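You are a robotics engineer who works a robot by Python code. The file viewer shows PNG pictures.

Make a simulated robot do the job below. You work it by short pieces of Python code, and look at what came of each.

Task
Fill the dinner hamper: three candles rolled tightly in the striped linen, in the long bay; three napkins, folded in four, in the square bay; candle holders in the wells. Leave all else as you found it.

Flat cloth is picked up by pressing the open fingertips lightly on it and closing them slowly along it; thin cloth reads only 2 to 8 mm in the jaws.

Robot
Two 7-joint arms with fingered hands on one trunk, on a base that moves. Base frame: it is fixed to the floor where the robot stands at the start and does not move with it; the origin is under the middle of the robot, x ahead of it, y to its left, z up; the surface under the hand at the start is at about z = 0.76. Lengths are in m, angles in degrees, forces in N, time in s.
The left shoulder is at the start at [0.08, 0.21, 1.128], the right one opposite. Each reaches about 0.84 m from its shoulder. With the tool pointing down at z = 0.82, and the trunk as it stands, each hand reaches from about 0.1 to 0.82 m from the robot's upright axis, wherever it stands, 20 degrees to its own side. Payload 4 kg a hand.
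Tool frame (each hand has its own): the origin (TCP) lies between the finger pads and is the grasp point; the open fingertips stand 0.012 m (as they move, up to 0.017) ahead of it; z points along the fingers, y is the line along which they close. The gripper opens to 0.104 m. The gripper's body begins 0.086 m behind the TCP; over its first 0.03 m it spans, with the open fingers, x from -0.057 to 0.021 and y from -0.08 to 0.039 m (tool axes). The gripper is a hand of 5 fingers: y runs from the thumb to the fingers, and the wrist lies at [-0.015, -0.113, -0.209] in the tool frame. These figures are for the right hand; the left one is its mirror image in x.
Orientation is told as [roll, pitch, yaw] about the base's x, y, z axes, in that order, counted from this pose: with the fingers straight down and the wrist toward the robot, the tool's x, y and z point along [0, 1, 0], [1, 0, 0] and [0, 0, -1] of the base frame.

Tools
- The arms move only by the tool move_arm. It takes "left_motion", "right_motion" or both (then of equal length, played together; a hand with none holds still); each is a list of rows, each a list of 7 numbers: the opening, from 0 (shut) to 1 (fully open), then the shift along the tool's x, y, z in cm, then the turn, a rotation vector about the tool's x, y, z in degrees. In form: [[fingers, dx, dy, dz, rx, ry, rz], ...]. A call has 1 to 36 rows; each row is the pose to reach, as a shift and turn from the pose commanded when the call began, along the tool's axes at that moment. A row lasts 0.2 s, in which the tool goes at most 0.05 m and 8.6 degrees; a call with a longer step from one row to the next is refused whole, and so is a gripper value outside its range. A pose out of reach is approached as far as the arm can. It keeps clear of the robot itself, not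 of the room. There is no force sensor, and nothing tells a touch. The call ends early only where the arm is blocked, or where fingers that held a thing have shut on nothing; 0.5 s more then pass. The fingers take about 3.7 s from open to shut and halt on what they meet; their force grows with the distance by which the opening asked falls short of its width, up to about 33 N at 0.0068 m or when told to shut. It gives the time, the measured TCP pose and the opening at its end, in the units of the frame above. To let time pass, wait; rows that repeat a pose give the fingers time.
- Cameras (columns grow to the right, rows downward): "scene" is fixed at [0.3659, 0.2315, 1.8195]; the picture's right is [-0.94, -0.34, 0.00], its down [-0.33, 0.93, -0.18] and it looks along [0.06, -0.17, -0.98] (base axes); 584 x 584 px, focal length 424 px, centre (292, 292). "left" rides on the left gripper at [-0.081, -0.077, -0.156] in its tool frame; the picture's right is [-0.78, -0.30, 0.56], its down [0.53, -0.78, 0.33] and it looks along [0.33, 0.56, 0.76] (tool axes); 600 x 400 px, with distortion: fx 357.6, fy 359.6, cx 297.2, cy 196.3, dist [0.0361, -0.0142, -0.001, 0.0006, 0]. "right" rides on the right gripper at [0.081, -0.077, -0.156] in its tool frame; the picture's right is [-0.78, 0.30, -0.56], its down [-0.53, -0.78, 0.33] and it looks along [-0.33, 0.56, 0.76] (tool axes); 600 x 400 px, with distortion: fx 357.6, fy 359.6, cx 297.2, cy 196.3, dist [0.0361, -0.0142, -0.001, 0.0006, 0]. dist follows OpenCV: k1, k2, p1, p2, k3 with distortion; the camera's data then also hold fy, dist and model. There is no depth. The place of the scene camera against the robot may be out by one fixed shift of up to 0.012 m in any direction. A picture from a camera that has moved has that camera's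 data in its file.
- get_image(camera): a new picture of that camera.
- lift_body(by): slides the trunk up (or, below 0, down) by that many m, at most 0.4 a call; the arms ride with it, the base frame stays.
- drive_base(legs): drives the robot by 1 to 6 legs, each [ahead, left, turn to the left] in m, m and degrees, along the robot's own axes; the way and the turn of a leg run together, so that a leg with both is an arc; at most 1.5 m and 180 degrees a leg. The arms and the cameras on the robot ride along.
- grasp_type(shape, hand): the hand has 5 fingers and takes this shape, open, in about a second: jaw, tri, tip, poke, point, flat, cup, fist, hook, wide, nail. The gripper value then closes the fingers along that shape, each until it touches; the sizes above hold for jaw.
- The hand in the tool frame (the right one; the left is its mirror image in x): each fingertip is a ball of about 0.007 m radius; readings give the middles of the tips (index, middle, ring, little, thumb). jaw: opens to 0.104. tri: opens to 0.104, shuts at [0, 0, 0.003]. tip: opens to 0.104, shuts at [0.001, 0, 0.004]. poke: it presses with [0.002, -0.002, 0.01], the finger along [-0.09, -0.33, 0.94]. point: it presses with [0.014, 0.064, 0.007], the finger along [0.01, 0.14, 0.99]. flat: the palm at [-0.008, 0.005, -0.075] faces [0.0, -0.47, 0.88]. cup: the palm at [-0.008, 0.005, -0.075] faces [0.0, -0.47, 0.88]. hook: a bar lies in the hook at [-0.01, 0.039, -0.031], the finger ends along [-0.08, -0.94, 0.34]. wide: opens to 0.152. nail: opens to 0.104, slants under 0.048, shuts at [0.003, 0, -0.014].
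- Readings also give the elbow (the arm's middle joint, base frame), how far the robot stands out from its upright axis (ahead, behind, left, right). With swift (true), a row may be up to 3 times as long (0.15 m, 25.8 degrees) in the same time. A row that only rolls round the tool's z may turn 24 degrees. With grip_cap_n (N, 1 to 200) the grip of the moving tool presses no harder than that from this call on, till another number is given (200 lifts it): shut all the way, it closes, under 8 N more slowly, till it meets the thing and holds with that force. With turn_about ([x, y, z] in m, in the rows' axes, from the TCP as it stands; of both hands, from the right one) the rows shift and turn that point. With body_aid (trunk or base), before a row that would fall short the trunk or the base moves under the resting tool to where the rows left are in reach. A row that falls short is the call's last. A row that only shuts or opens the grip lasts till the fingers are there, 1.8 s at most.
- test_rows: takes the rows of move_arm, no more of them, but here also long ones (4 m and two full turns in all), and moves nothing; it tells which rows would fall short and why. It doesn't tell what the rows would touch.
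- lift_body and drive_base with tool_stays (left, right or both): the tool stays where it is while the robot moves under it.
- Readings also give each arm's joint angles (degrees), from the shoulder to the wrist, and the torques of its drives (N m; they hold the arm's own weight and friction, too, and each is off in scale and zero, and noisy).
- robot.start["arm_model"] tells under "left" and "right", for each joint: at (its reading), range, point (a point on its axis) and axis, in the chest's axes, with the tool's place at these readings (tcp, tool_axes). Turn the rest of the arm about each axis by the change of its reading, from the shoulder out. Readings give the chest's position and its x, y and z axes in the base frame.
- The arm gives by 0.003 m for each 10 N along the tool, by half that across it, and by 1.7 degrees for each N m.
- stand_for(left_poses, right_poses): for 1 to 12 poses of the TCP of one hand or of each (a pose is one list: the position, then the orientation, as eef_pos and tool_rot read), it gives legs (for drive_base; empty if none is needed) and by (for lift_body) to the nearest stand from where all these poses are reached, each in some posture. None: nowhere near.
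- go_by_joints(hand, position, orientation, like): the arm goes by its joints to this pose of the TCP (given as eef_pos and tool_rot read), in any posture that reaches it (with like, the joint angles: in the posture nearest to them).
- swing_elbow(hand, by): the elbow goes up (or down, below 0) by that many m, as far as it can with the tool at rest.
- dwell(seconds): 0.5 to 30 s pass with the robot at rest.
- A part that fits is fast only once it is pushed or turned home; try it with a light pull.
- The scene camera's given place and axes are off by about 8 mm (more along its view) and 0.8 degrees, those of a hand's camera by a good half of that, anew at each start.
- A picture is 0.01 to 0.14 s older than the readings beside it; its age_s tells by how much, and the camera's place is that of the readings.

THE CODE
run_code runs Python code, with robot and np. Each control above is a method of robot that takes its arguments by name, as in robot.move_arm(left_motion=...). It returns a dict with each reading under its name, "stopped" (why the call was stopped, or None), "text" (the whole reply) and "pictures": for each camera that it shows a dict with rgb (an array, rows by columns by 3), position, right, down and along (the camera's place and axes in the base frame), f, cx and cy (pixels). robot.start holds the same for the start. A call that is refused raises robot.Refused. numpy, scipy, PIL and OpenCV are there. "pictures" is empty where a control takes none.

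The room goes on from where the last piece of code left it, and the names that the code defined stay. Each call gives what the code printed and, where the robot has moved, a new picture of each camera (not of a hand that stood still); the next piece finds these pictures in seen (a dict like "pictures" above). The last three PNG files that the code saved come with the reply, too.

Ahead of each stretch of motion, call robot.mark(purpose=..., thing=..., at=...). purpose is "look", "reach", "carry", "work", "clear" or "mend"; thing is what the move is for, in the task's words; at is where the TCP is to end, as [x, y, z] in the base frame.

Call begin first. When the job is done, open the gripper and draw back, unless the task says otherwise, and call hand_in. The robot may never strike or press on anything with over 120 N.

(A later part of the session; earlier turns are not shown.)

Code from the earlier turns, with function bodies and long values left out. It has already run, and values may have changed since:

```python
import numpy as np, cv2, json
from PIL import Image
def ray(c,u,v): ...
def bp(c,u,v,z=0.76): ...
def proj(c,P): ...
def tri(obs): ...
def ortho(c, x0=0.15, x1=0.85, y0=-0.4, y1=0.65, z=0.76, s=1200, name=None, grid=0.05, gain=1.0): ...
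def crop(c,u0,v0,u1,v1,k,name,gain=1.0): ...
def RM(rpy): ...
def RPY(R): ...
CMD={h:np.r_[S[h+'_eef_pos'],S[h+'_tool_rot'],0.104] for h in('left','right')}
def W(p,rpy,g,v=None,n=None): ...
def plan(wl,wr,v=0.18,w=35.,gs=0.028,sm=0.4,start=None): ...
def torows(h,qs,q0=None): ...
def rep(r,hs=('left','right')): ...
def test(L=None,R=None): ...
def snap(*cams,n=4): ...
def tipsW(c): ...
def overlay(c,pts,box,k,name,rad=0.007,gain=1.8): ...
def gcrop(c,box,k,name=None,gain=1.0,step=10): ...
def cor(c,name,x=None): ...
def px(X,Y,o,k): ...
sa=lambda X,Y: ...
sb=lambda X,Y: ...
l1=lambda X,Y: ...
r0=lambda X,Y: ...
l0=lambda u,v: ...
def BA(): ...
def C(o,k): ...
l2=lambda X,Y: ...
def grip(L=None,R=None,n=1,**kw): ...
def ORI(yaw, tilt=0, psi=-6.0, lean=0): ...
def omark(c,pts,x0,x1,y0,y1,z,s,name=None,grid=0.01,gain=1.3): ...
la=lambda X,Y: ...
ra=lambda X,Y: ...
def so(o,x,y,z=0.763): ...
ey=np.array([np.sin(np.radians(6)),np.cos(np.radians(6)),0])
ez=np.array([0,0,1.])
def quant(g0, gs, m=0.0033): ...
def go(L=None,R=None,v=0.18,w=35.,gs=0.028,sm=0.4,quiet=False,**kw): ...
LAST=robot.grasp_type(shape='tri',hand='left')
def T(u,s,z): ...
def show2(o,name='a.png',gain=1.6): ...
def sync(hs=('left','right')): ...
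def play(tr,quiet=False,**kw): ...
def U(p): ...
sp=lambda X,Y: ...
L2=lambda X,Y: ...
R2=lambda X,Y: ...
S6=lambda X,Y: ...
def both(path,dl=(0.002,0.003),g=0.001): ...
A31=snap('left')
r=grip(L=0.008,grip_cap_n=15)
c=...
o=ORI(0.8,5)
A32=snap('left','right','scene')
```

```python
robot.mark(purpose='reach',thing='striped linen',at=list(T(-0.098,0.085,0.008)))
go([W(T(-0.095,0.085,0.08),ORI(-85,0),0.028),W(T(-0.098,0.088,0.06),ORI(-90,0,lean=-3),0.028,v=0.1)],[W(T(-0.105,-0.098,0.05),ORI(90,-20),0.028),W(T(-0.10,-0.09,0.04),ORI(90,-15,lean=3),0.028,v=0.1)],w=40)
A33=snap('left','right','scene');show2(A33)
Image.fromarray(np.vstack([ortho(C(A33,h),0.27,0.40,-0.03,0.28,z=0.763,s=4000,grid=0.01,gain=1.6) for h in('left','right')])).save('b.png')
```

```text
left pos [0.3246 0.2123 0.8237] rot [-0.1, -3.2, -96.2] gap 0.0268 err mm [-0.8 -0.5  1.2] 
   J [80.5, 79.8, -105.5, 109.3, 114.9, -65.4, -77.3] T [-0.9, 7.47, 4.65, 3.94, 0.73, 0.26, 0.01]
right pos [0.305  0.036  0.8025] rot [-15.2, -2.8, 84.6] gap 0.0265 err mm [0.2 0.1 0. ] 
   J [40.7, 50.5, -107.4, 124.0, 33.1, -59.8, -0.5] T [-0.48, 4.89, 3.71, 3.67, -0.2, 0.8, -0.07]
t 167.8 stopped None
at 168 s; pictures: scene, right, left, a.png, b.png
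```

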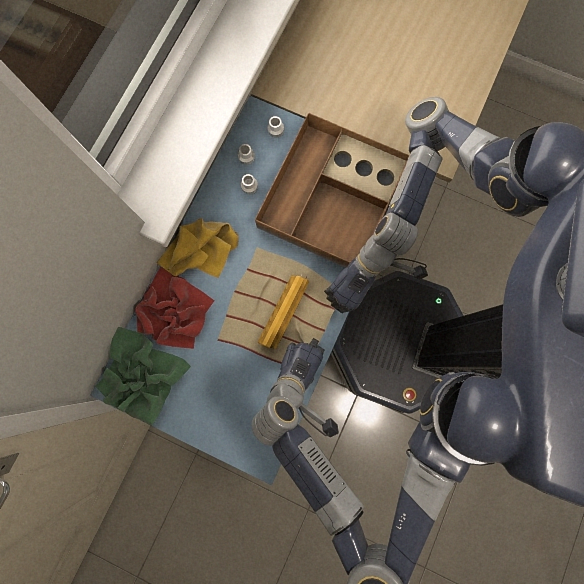

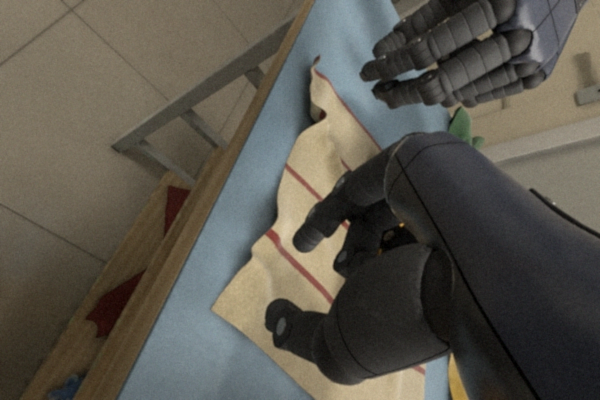

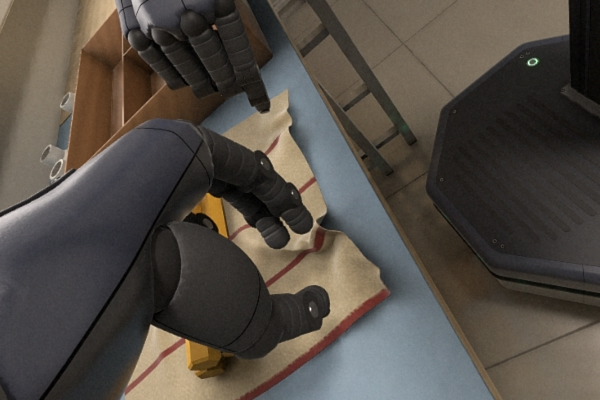

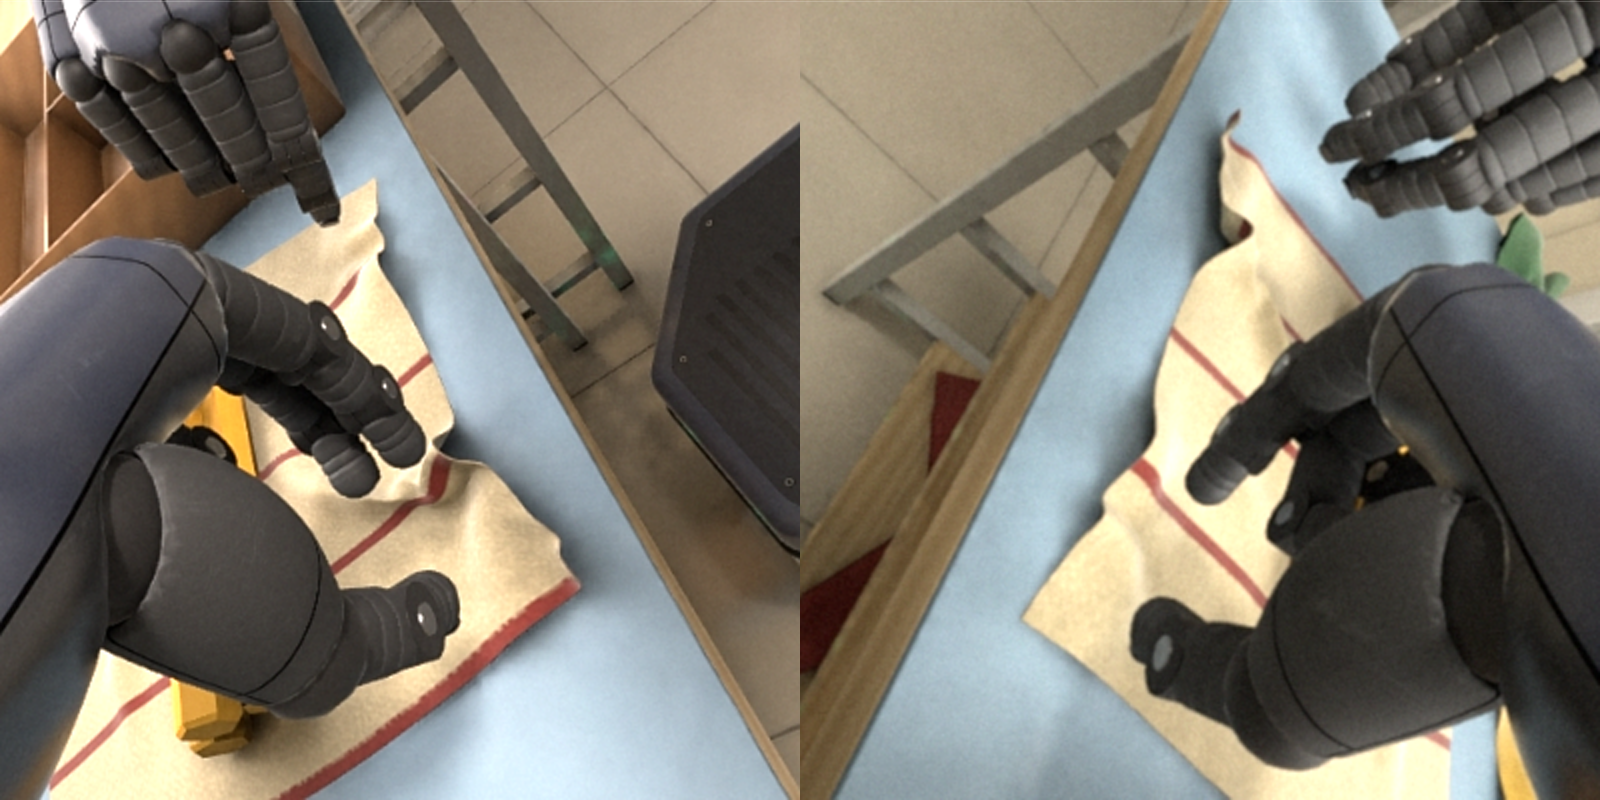

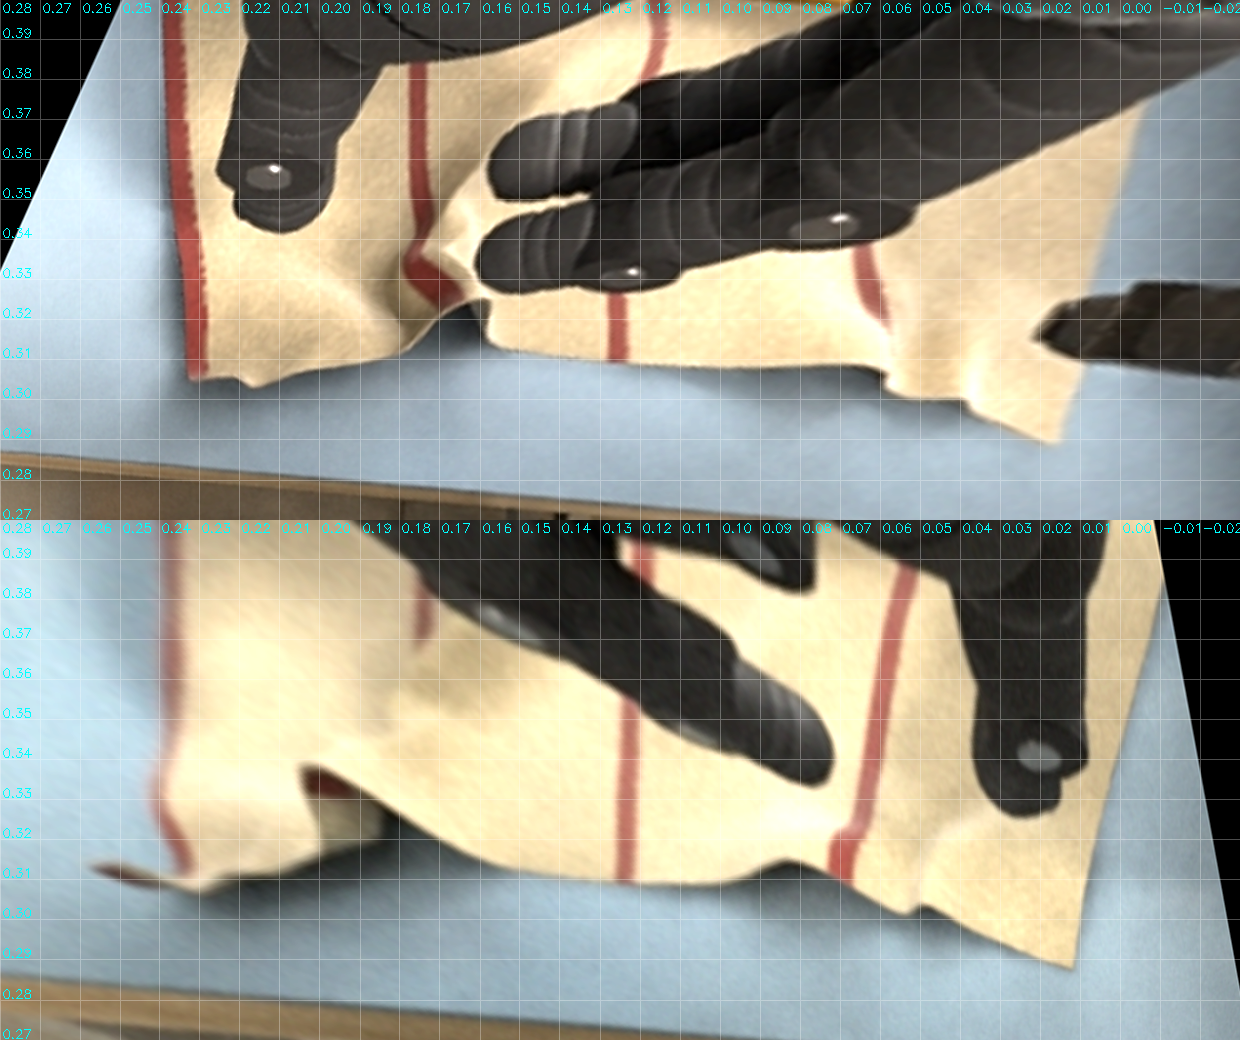

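```python
pl=np.array([0.3215,0.210,0.7695]);pr=np.array([0.3075,0.040,0.7700])
ol=ORI(-86,0,lean=-3);orr=ORI(82,-15,lean=3)
go([W(pl+0.015*ez,ol,0.024,v=0.08),W(pl,ol,0.024,v=0.03)],[W(pr+0.015*ez,orr,0.024,v=0.08),W(pr,orr,0.024,v=0.03)],sm=0.2)
go([W(pl-0.007*ey-0.001*ez,ol,0.001,n=6)],[W(pr+0.007*ey-0.001*ez,orr,0.001,n=6)],sm=0.0001,grip_cap_n=9)
for h in('left','right'): print(h,LAST[h+'_fingertips'][0],LAST[h+'_fingertips'][4],U(CMD[h][:3]))
A34=snap('left','right')
def showp(o,name='a.png'): Image.fromarray(np.hstack([gcrop(o['left'],(220,150,420,380),4,None,1.6,500),gcrop(o['right'],(190,150,390,380),4,None,1.6,500)])).save(name)
showp(A34)
```

```text
left pos [0.3198 0.2097 0.7732] rot [0.1, -2.8, -92.2] gap 0.0237 err mm [-1.7 -0.3  3.7] 
   J [81.9, 74.5, -113.2, 107.3, 108.1, -58.5, -77.6] T [-0.95, 6.9, 3.65, 3.23, 0.17, 0.18, -0.11]
right pos [0.3062 0.0403 0.7744] rot [-14.7, -5.0, 77.1] gap 0.0234 err mm [-1.3  0.3  4.4] 
   J [45.4, 43.3, -114.7, 121.3, 20.2, -57.2, 6.0] T [-0.53, 4.28, 2.41, 0.96, -0.18, -0.13, -0.08]
t 169.5 stopped None
left pos [0.3192 0.2025 0.7707] rot [0.0, -2.9, -92.3] gap 0.0096 err mm [-1.6 -0.5  2.2] 
   J [81.4, 73.9, -113.7, 107.8, 107.1, -57.7, -76.5] T [-0.29, 6.26, 3.83, 3.87, 0.42, 0.13, -0.1]
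right pos [0.3083 0.0468 0.7717] rot [-14.7, -5.1, 77.0] gap 0.0088 err mm [ 0.1 -0.2  2.7] 
   J [43.8, 42.3, -113.6, 120.2, 19.6, -57.5, 6.0] T [-0.7, 3.24, 2.16, 2.66, -0.26, 0.35, 0.07]
t 171.4 stopped None
left [-0.0071, 0.0087, 0.002] [-0.0004, -0.0036, 0.0003] [-0.1016  0.0778  0.006 ]
right [0.0026, 0.0052, 0.0025] [-0.0013, -0.0058, 0.0018] [-0.0978 -0.0787  0.0065]
at 172 s; pictures: scene, right, left, a.png
```

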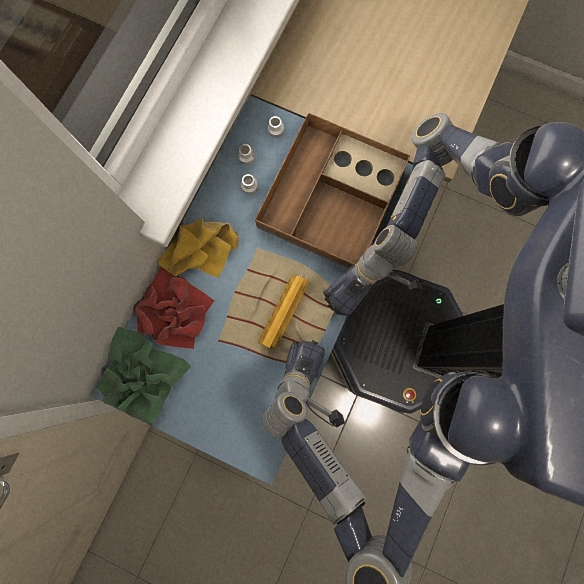

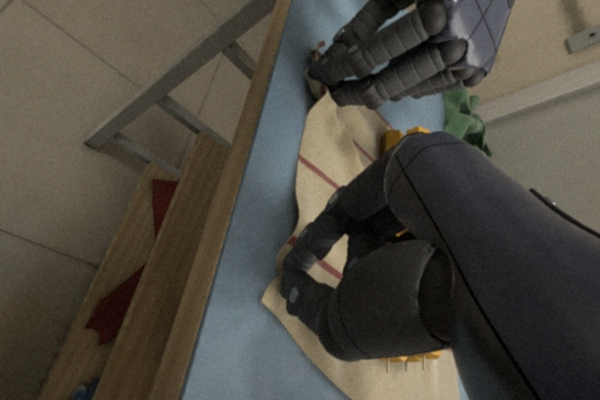

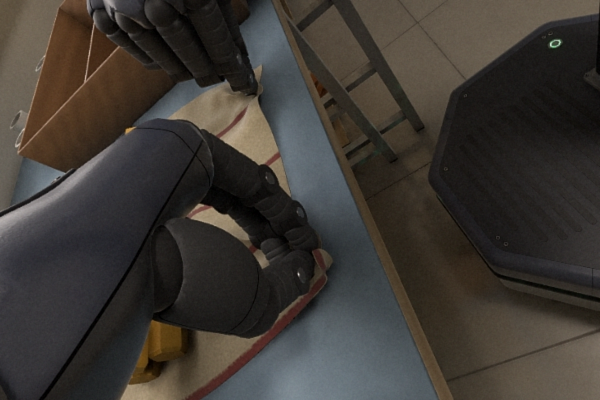

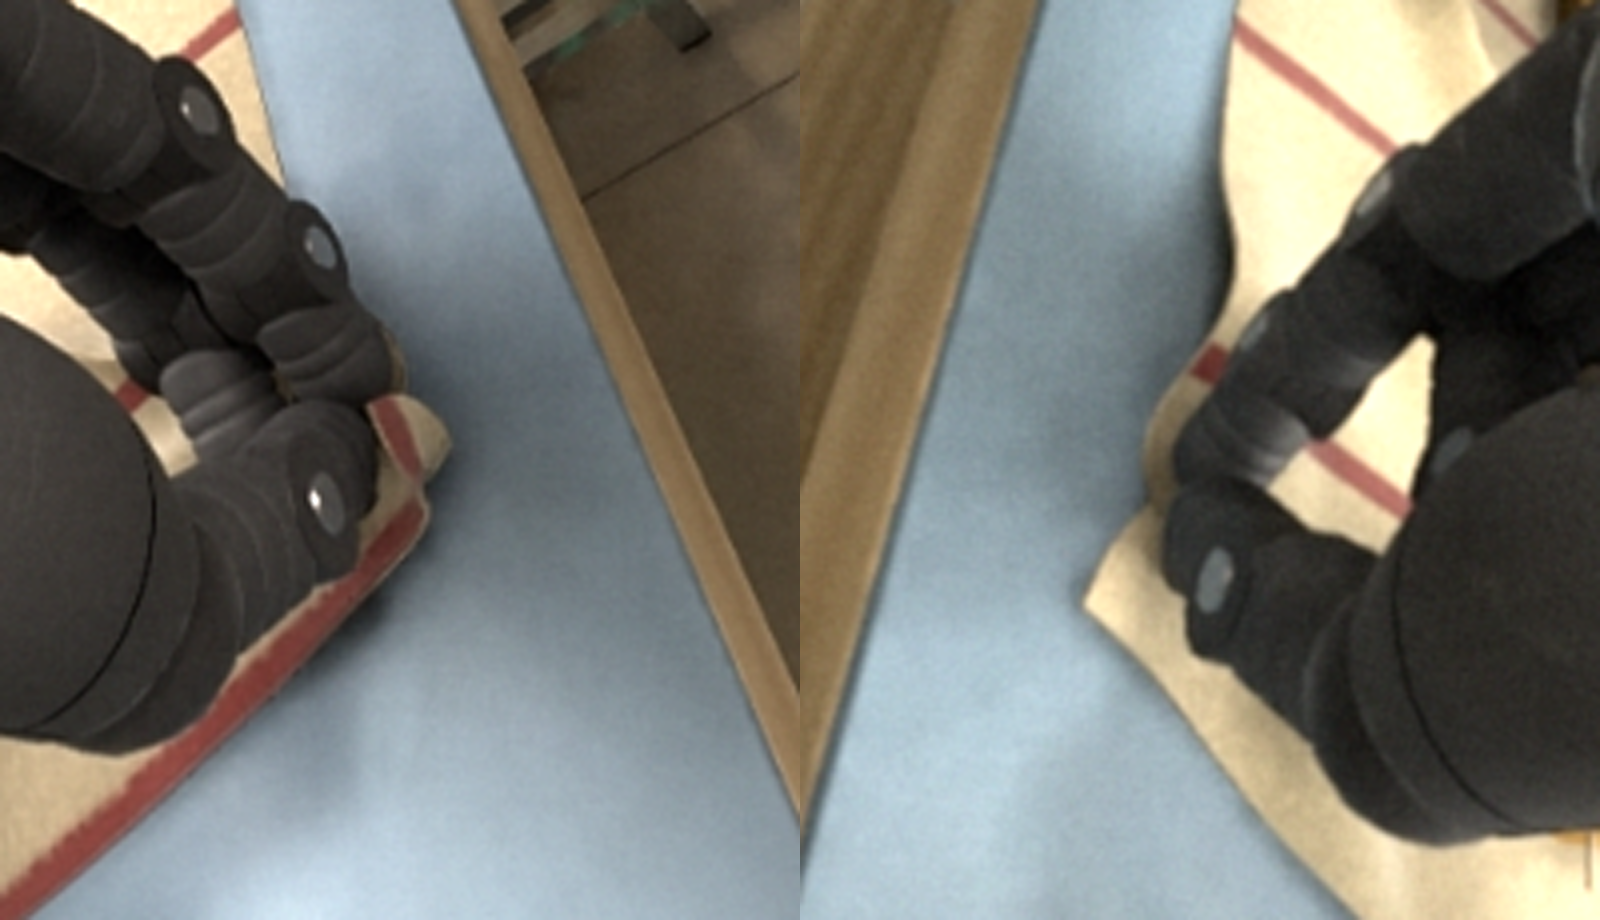

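```python
sl,sr=0.079,-0.079
pathN=[(-0.092,0.02,-8),(-0.078,0.041,2),(-0.049,0.068,14),(-0.016,0.077,24),(0.016,0.069,32),(0.031,0.055,36),(0.036,0.042,38)]
Lw=[W(T(u,sl,z+0.001),ORI(-88,max(t,0),lean=-3),0.001) for u,z,t in pathN];Rw=[W(T(u,sr,z),ORI(86,t,lean=3),0.001) for u,z,t in pathN]
test(Lw+[W(T(0.035,sl,0.033),ORI(-88,38,lean=-3),0.001)],Rw+[W(T(0.034,sr,0.03),ORI(86,45,lean=3),0.001)])
robot.mark(purpose='work',thing='striped linen',at=list(T(0.035,sl,0.033)))
go(Lw,Rw,v=0.06,w=25)
A35=snap('left','right','scene');show2(A35)
ortho(C(A35,'scene'),0.34,0.60,-0.06,0.28,z=0.775,s=3500,grid=0.02,gain=1.3,name='b.png');
```

```text
every row is in reach
left fingertips at the last pose, as now bent (base frame): [[0.447, 0.182, 0.799], [0.461, 0.183, 0.789], [0.516, 0.193, 0.833], [0.529, 0.193, 0.829], [0.455, 0.193, 0.797]]
right fingertips at the last pose, as now bent (base frame): [[0.437, 0.038, 0.792], [0.485, 0.022, 0.828], [0.502, 0.017, 0.821], [0.513, 0.014, 0.816], [0.438, 0.028, 0.791]]
STOPPED time_s: 173.0
left_eef_pos: [0.3505, 0.201, 0.8105]
left_tool_rot: [-4.9, -2.9, -93.8]
left_finger_gap: 0.0
left_shape: tri
left_fingertips: [[-0.0105, 0.0047, 0.0045], [0.0082, 0.0027, 0.0036], [0.0248, -0.007, -0.056], [0.0356, -0.0074, -0.0627], [-0.001, -0.0054, 0.0029]]
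left_joint angles: [72.3, 78.4, -105.2, 101.9, 115.7, -66.0, -72.7]
left_joint torques: [-0.03, 8.26, 4.85, 3.96, 0.81, 0.13, -0.03]
left_elbow: [0.151, 0.497, 1.071]
right_eef_pos: [0.3351, 0.0438, 0.8085]
right_tool_rot: [4.9, -2.4, 80.0]
right_finger_gap: 0.0
right_shape: tip
right_fingertips: [[0.0028, 0.0055, 0.0045], [-0.0092, -0.0036, -0.0502], [-0.0248, -0.007, -0.0577], [-0.0361, -0.0083, -0.0629], [-0.0008, -0.006, 0.0034]]
right_joint angles: [35.3, 55.3, -93.1, 109.5, 65.9, -59.9, -8.0]
right_joint torques: [-0.41, 5.77, 4.17, 3.25, 0.07, 0.77, 0.01]
right_elbow: [0.27, -0.369, 0.956]
left joints allow a turn about the tool's z of: [140.0, -50.0]
right joints allow a turn about the tool's z of: [90.0, -180.0]
trunk travel left (down, up): [-0.501, 0.339]
robot x, y, heading: [0.0015, 0.0015, -0.1]
stands out: [0.44, 0.27, 0.56, 0.44]
chest position: [0.0033, 0.0008, 1.1262]
chest axes: [[1.0, 0.0, -0.003], [0.0, 1.0, -0.0007], [0.003, 0.0007, 1.0]]
stopped in row 6 (right hand): the held thing left the tool; the commanded pose is now the measured one
left pos [0.3505 0.201  0.8105] rot [-4.9, -2.9, -93.8] gap 0.0 err mm [-107.3   11.2    5. ] 
   J [72.3, 78.4, -105.2, 101.9, 115.7, -66.0, -72.7] T [-0.03, 8.26, 4.85, 3.96, 0.81, 0.13, -0.03]
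right pos [0.3351 0.0438 0.8085] rot [4.9, -2.4, 80.0] gap 0.0 err mm [-106.1   11.1    4. ] 
   J [35.3, 55.3, -93.1, 109.5, 65.9, -59.9, -8.0] T [-0.41, 5.77, 4.17, 3.25, 0.07, 0.77, 0.01]
t 173.0 stopped stopped in row 6 (right hand): the held thing left the tool; the commanded pose is now the measured one
at 174 s; pictures: scene, right, left, a.png, b.png
```

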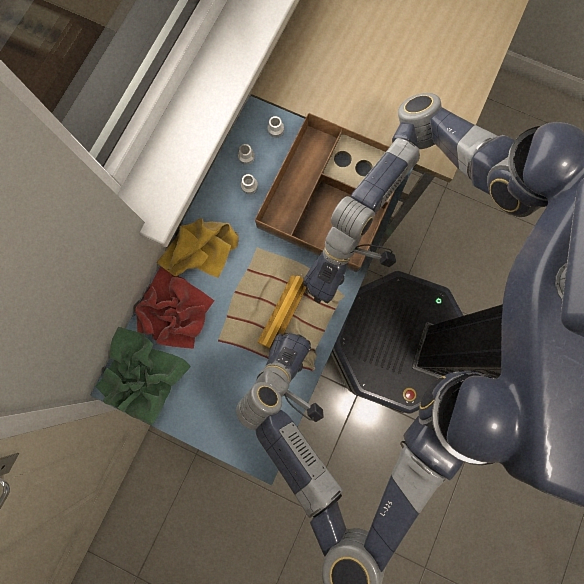

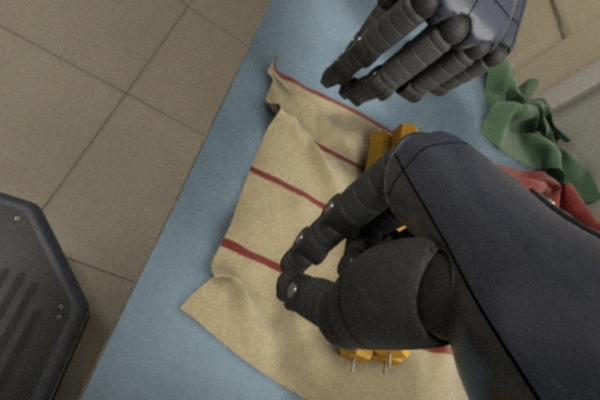

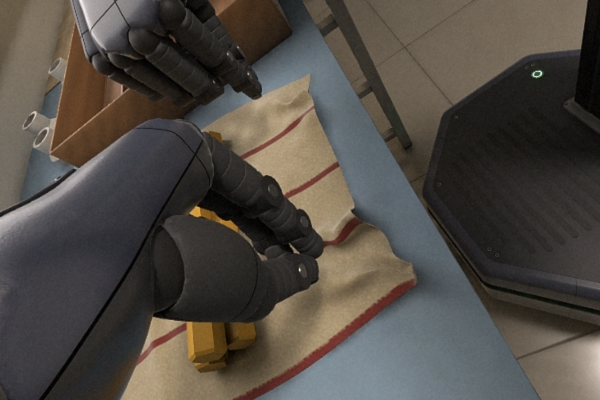

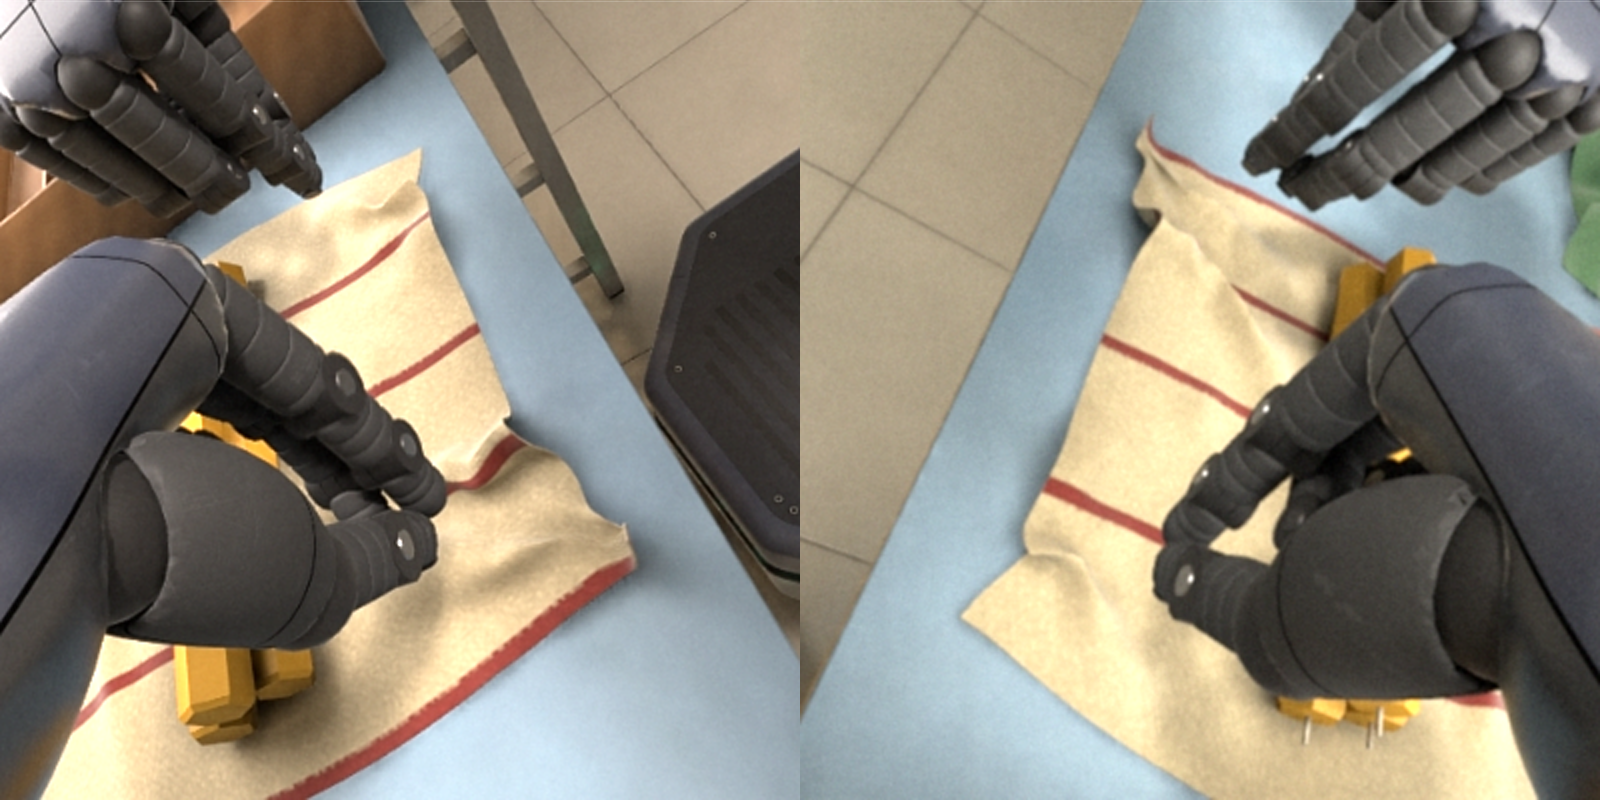

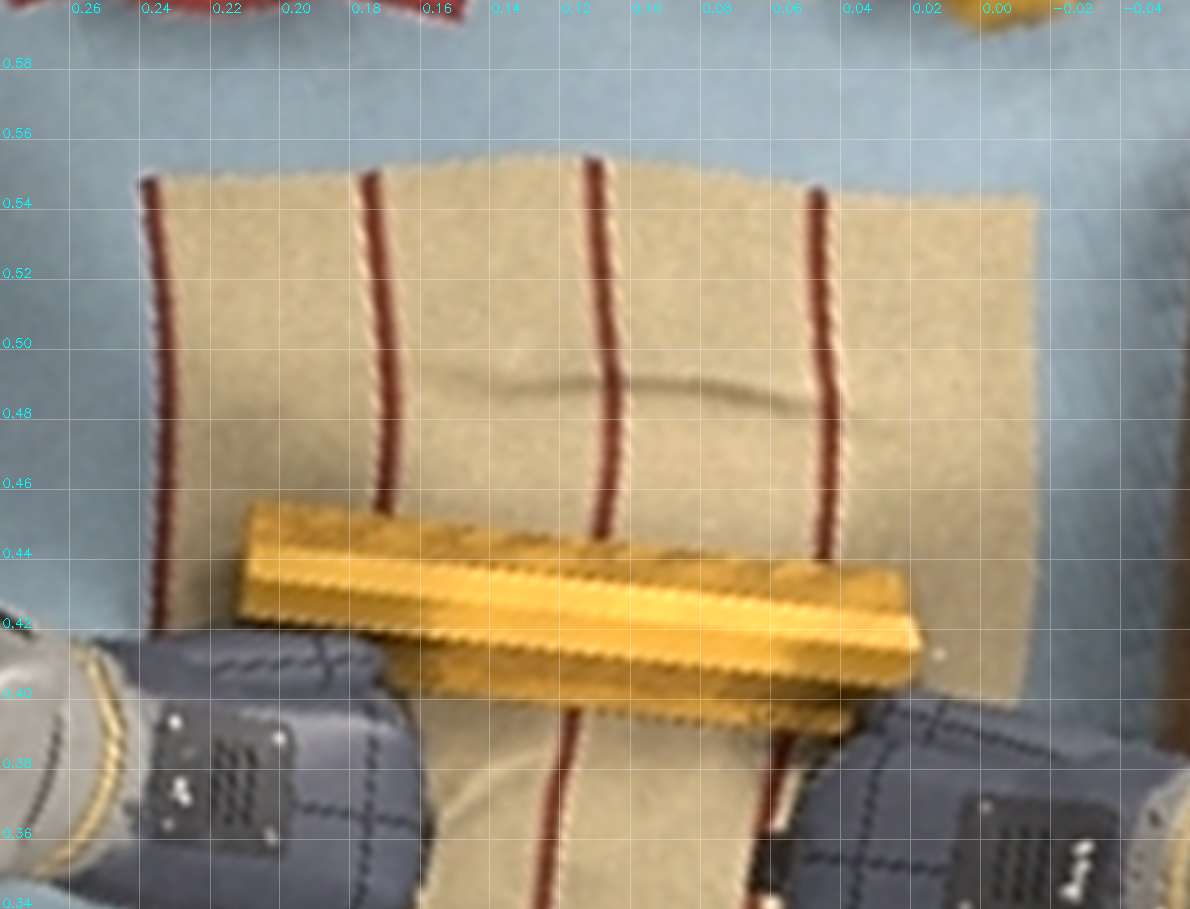

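```python
Image.fromarray(np.vstack([ortho(C(A35,h),0.27,0.37,-0.03,0.28,z=0.764,s=4000,grid=0.01,gain=1.6) for h in('left','right')])).save('b.png')
```

```text
at 174 s; pictures: b.png
```

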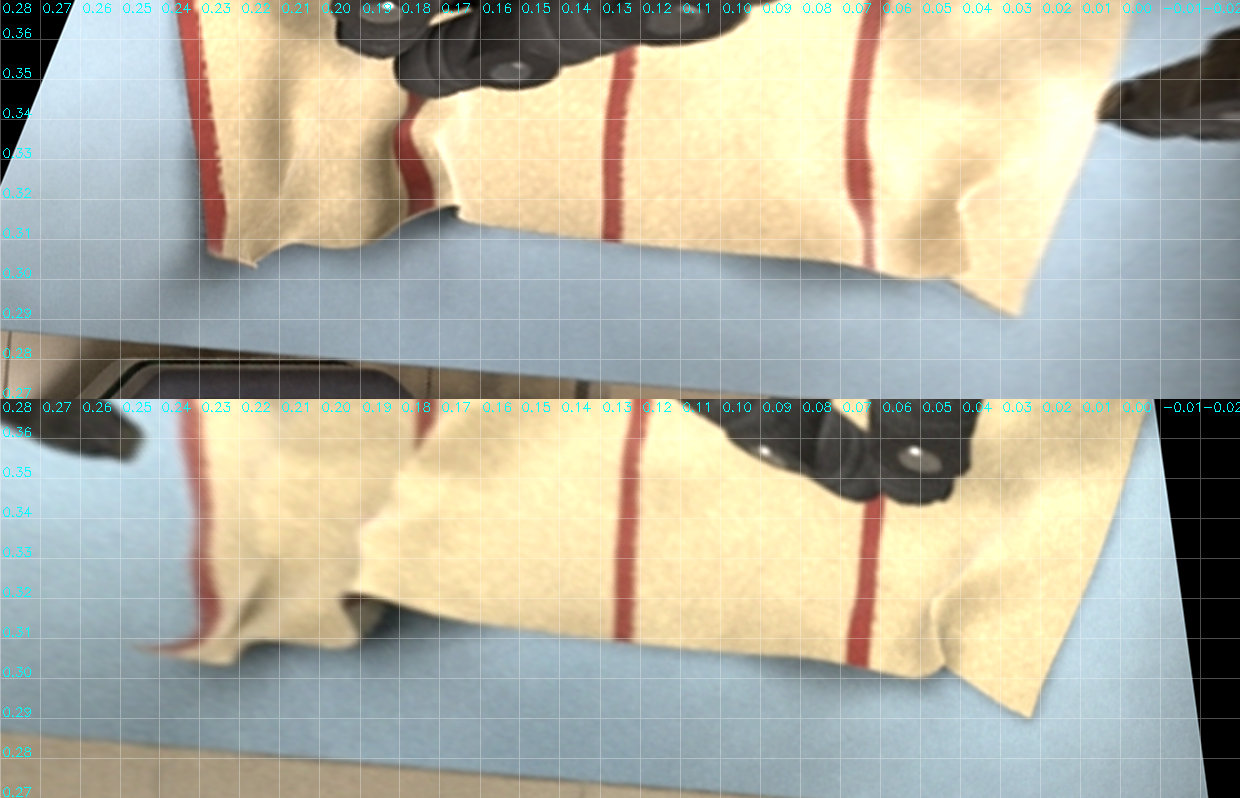

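```python
robot.mark(purpose='mend',thing='striped linen',at=[0.325,0.172,0.769])
pl=np.array([0.326,0.179,0.7695]);pr=np.array([0.310,0.047,0.7698])
ol=ORI(-90,0,lean=-2);orr=ORI(88,-12,lean=2)
CMD['left'][6]=CMD['right'][6]=0.001
go([W(pl+0.028*ez,ol,0.029,n=5),W(pl,ol,0.029,v=0.04)],[W(pr+0.028*ez,orr,0.031,n=5),W(pr,orr,0.031,v=0.04)],sm=0.2,grip_cap_n=200)
go([W(pl-0.005*ey-0.001*ez,ol,0.001,n=7)],[W(pr+0.007*ey-0.001*ez,orr,0.001,n=7)],sm=0.0001,grip_cap_n=10)
for h in('left','right'): print(h,LAST[h+'_fingertips'][0],LAST[h+'_fingertips'][4],U(CMD[h][:3]))
A34=snap('left','right');showp(A34)
```

```text
left pos [0.3254 0.1787 0.7727] rot [-0.1, -2.0, -95.7] gap 0.0304 err mm [-0.6 -0.3  3.2] 
   J [74.7, 74.6, -112.9, 107.8, 106.3, -56.7, -73.1] T [-0.95, 6.76, 3.5, 3.73, 0.09, 0.25, -0.15]
right pos [0.3087 0.0469 0.7735] rot [-12.3, -2.5, 82.5] gap 0.0312 err mm [-1.3 -0.1  3.7] 
   J [38.8, 48.4, -108.7, 118.2, 32.2, -56.6, 1.2] T [-0.76, 4.67, 2.36, 1.26, -0.14, 0.06, 0.01]
t 176.0 stopped None
left pos [0.3246 0.1737 0.7712] rot [0.0, -2.2, -95.7] gap 0.0068 err mm [-0.9 -0.3  2.7] 
   J [74.3, 74.1, -113.2, 108.0, 105.7, -56.1, -72.5] T [-0.79, 6.1, 2.92, 3.46, 0.21, 0.11, -0.1]
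right pos [0.3099 0.0538 0.7717] rot [-12.2, -2.7, 82.4] gap 0.0081 err mm [-0.8 -0.2  2.9] 
   J [37.1, 47.6, -107.8, 117.1, 31.8, -56.8, 1.5] T [-1.12, 4.7, 2.52, 1.85, -0.19, 0.29, -0.01]
t 179.1 stopped None
left [-0.0073, 0.0075, 0.0031] [0.0004, -0.0071, 0.0016] [-0.0939  0.0495  0.006 ]
right [0.0029, 0.0046, 0.0019] [-0.0012, -0.006, 0.0013] [-0.096  -0.0715  0.0063]
at 179 s; pictures: scene, right, left, a.png
```

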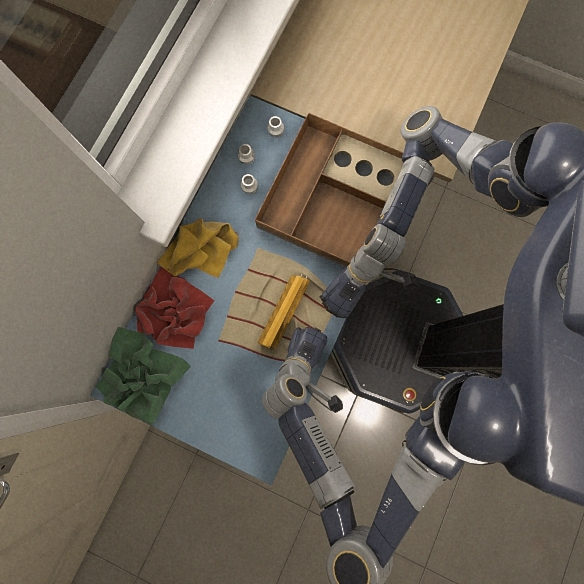

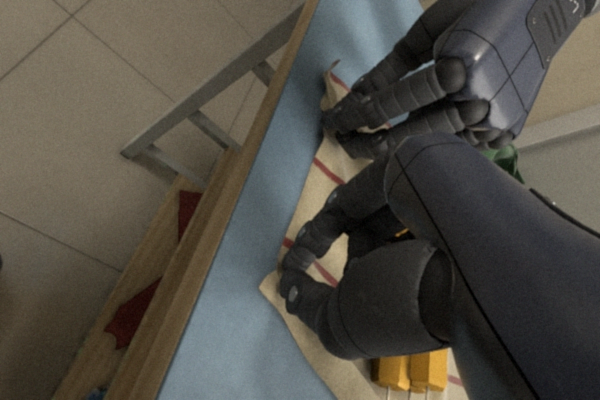

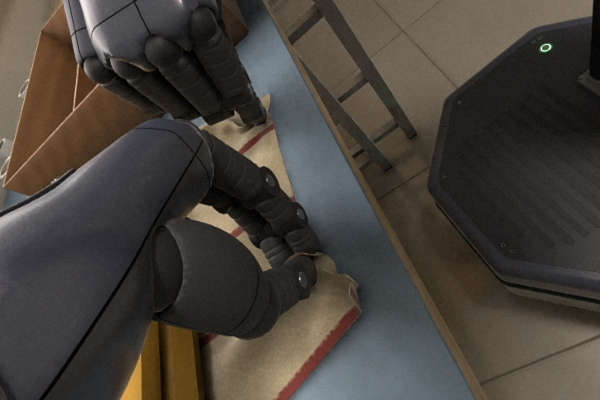

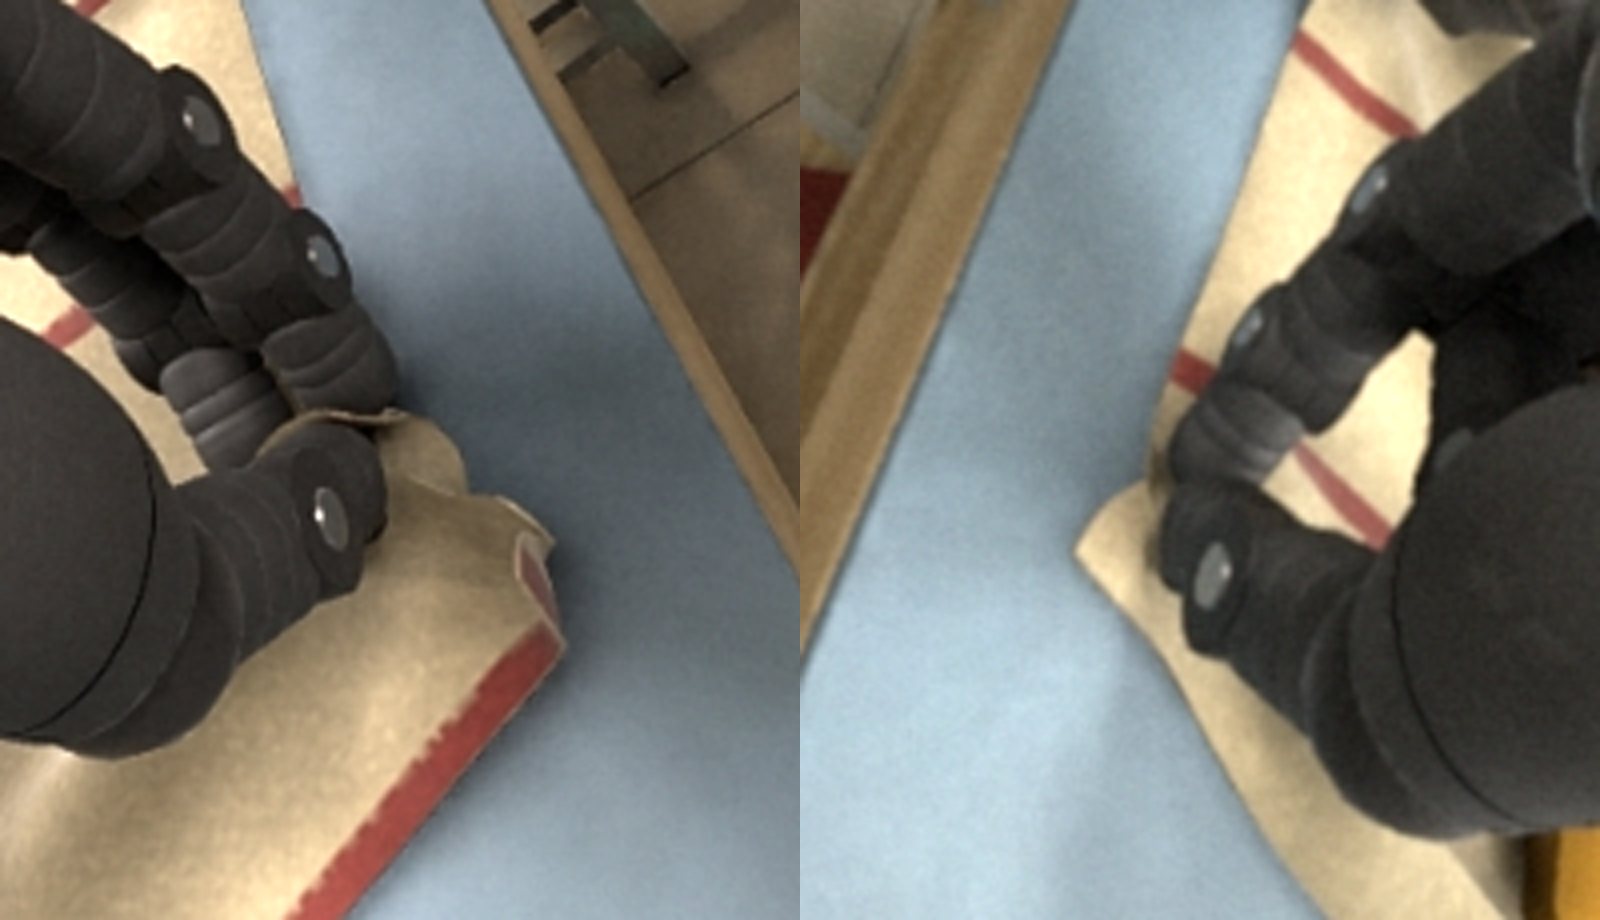

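```python
Image.fromarray(np.hstack([ortho(C(A34,'right'),0.27,0.37,-0.01,0.11,z=0.764,s=7000,grid=0.01,gain=2.0),gcrop(A34['left'],(200,70,300,170),7,None,2.2,500)])).save('b.png')
```

```text
Traceback (most recent call last):
  File "code61", line 2, in <module>
    Image.fromarray(np.hstack([ortho(C(A34,'right'),0.27,0.37,-0.01,0.11,z=0.764,s=7000,grid=0.01,gain=2.0),gcrop(A34['left'],(200,70,300,170),7,None,2.2,500)])).save('b.png')
                    ~~~~~~~~~^^^^^^^^^^^^^^^^^^^^^^^^^^^^^^^^^^^^^^^^^^^^^^^^^^^^^^^^^^^^^^^^^^^^^^^^^^^^^^^^^^^^^^^^^^^^^^^^^^^^^^^^^^^^^^^^^^^^^^^^^^^^^^^^^^^
ValueError: all the input array dimensions except for the concatenation axis must match exactly, but along dimension 0, the array at index 0 has size 699 and the array at index 1 has size 700
at 179 s; pictures: none, as the robot has not moved
```

```python
def hs(ims,name):
    H=max(i.shape[0] for i in ims);Image.fromarray(np.hstack([np.pad(i,((0,H-i.shape[0]),(0,4),(0,0))) for i in ims])).save(name)
def vs(ims,name):
    Wd=max(i.shape[1] for i in ims);Image.fromarray(np.vstack([np.pad(i,((0,4),(0,Wd-i.shape[1]),(0,0))) for i in ims])).save(name)
hs([ortho(C(A34,'right'),0.27,0.37,-0.01,0.11,z=0.764,s=7000,grid=0.01,gain=2.0),gcrop(A34['left'],(200,70,300,170),7,None,2.2,500)],'b.png')
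```

```text
at 179 s; pictures: b.png
```

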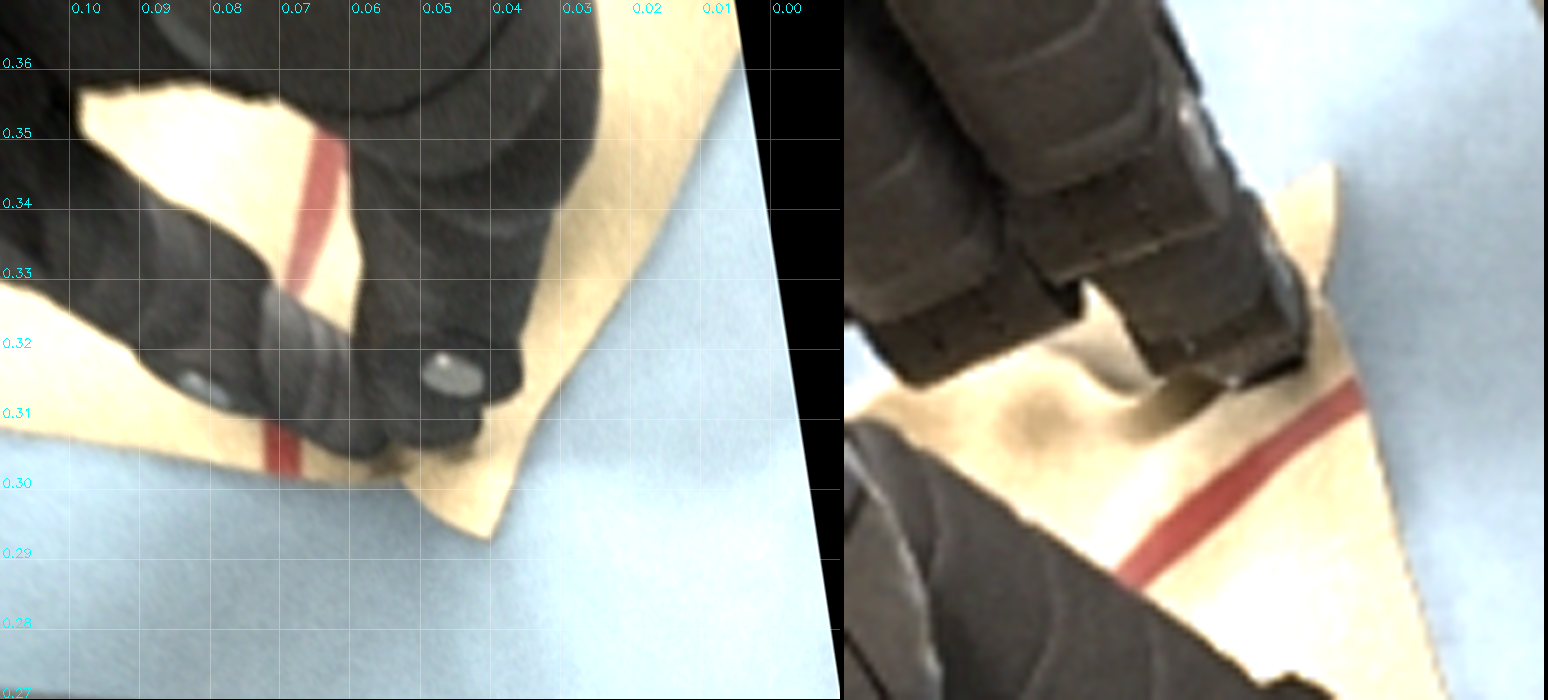

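```python
sl,sr=0.050,-0.0715
robot.mark(purpose='work',thing='striped linen',at=list(T(0.035,sl,0.033)))
go([W(T(-0.088,sl,0.025),ORI(-90,0,lean=-2),0.001)],[W(T(-0.089,sr,0.025),ORI(88,-8,lean=2),0.001)],v=0.04)
A36=snap('left','right');showp(A36)
for h in('left','right'): print(h,LAST[h+'_fingertips'][0],LAST[h+'_fingertips'][4])
```

```text
STOPPED time_s: 180.7
left_eef_pos: [0.3307, 0.174, 0.7879]
left_tool_rot: [-0.1, -2.2, -95.7]
left_finger_gap: 0.0065
left_shape: tri
left_fingertips: [[-0.0073, 0.0075, 0.0031], [0.0096, 0.0066, 0.0019], [0.025, -0.0032, -0.0655], [0.0371, -0.0068, -0.0697], [0.0003, -0.0047, 0.0017]]
left_joint angles: [73.6, 75.5, -110.4, 108.6, 107.2, -57.9, -71.1]
left_joint torques: [-0.28, 6.4, 4.79, 3.9, 0.7, 0.32, -0.04]
left_elbow: [0.144, 0.496, 1.059]
right_eef_pos: [0.3174, 0.053, 0.7879]
right_tool_rot: [-8.2, -2.2, 82.3]
right_finger_gap: 0.0
right_shape: tip
right_fingertips: [[0.0016, 0.0037, 0.0037], [-0.01, -0.0034, -0.0497], [-0.0244, -0.0071, -0.0572], [-0.0351, -0.008, -0.0631], [-0.0018, -0.0068, 0.0032]]
right_joint angles: [34.8, 51.7, -102.4, 116.1, 42.0, -57.8, 0.1]
right_joint torques: [-0.62, 5.03, 4.17, 3.24, -0.25, 0.77, -0.02]
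right_elbow: [0.264, -0.362, 0.944]
left joints allow a turn about the tool's z of: [160.0, -150.0]
right joints allow a turn about the tool's z of: [100.0, -200.0]
trunk travel left (down, up): [-0.502, 0.338]
robot x, y, heading: [0.0015, 0.0015, -0.1]
stands out: [0.41, 0.27, 0.56, 0.43]
chest position: [0.0022, 0.0008, 1.1268]
chest axes: [[1.0, 0.0, -0.002], [0.0, 1.0, -0.0007], [0.002, 0.0007, 1.0]]
stopped in row 5 (right hand): the held thing left the tool; the commanded pose is now the measured one
left pos [0.3307 0.174  0.7879] rot [-0.1, -2.2, -95.7] gap 0.0065 err mm [-0.7  0.1  0.4] 
   J [73.6, 75.5, -110.4, 108.6, 107.2, -57.9, -71.1] T [-0.28, 6.4, 4.79, 3.9, 0.7, 0.32, -0.04]
right pos [0.3174 0.053  0.7879] rot [-8.2, -2.2, 82.3] gap 0.0 err mm [-0.3 -0.2  0.4] 
   J [34.8, 51.7, -102.4, 116.1, 42.0, -57.8, 0.1] T [-0.62, 5.03, 4.17, 3.24, -0.25, 0.77, -0.02]
t 180.7 stopped stopped in row 5 (right hand): the held thing left the tool; the commanded pose is now the measured one
left [-0.0073, 0.0075, 0.0031] [0.0003, -0.0047, 0.0017]
right [0.0016, 0.0037, 0.0037] [-0.0018, -0.0068, 0.0032]
at 181 s; pictures: scene, right, left, a.png
```

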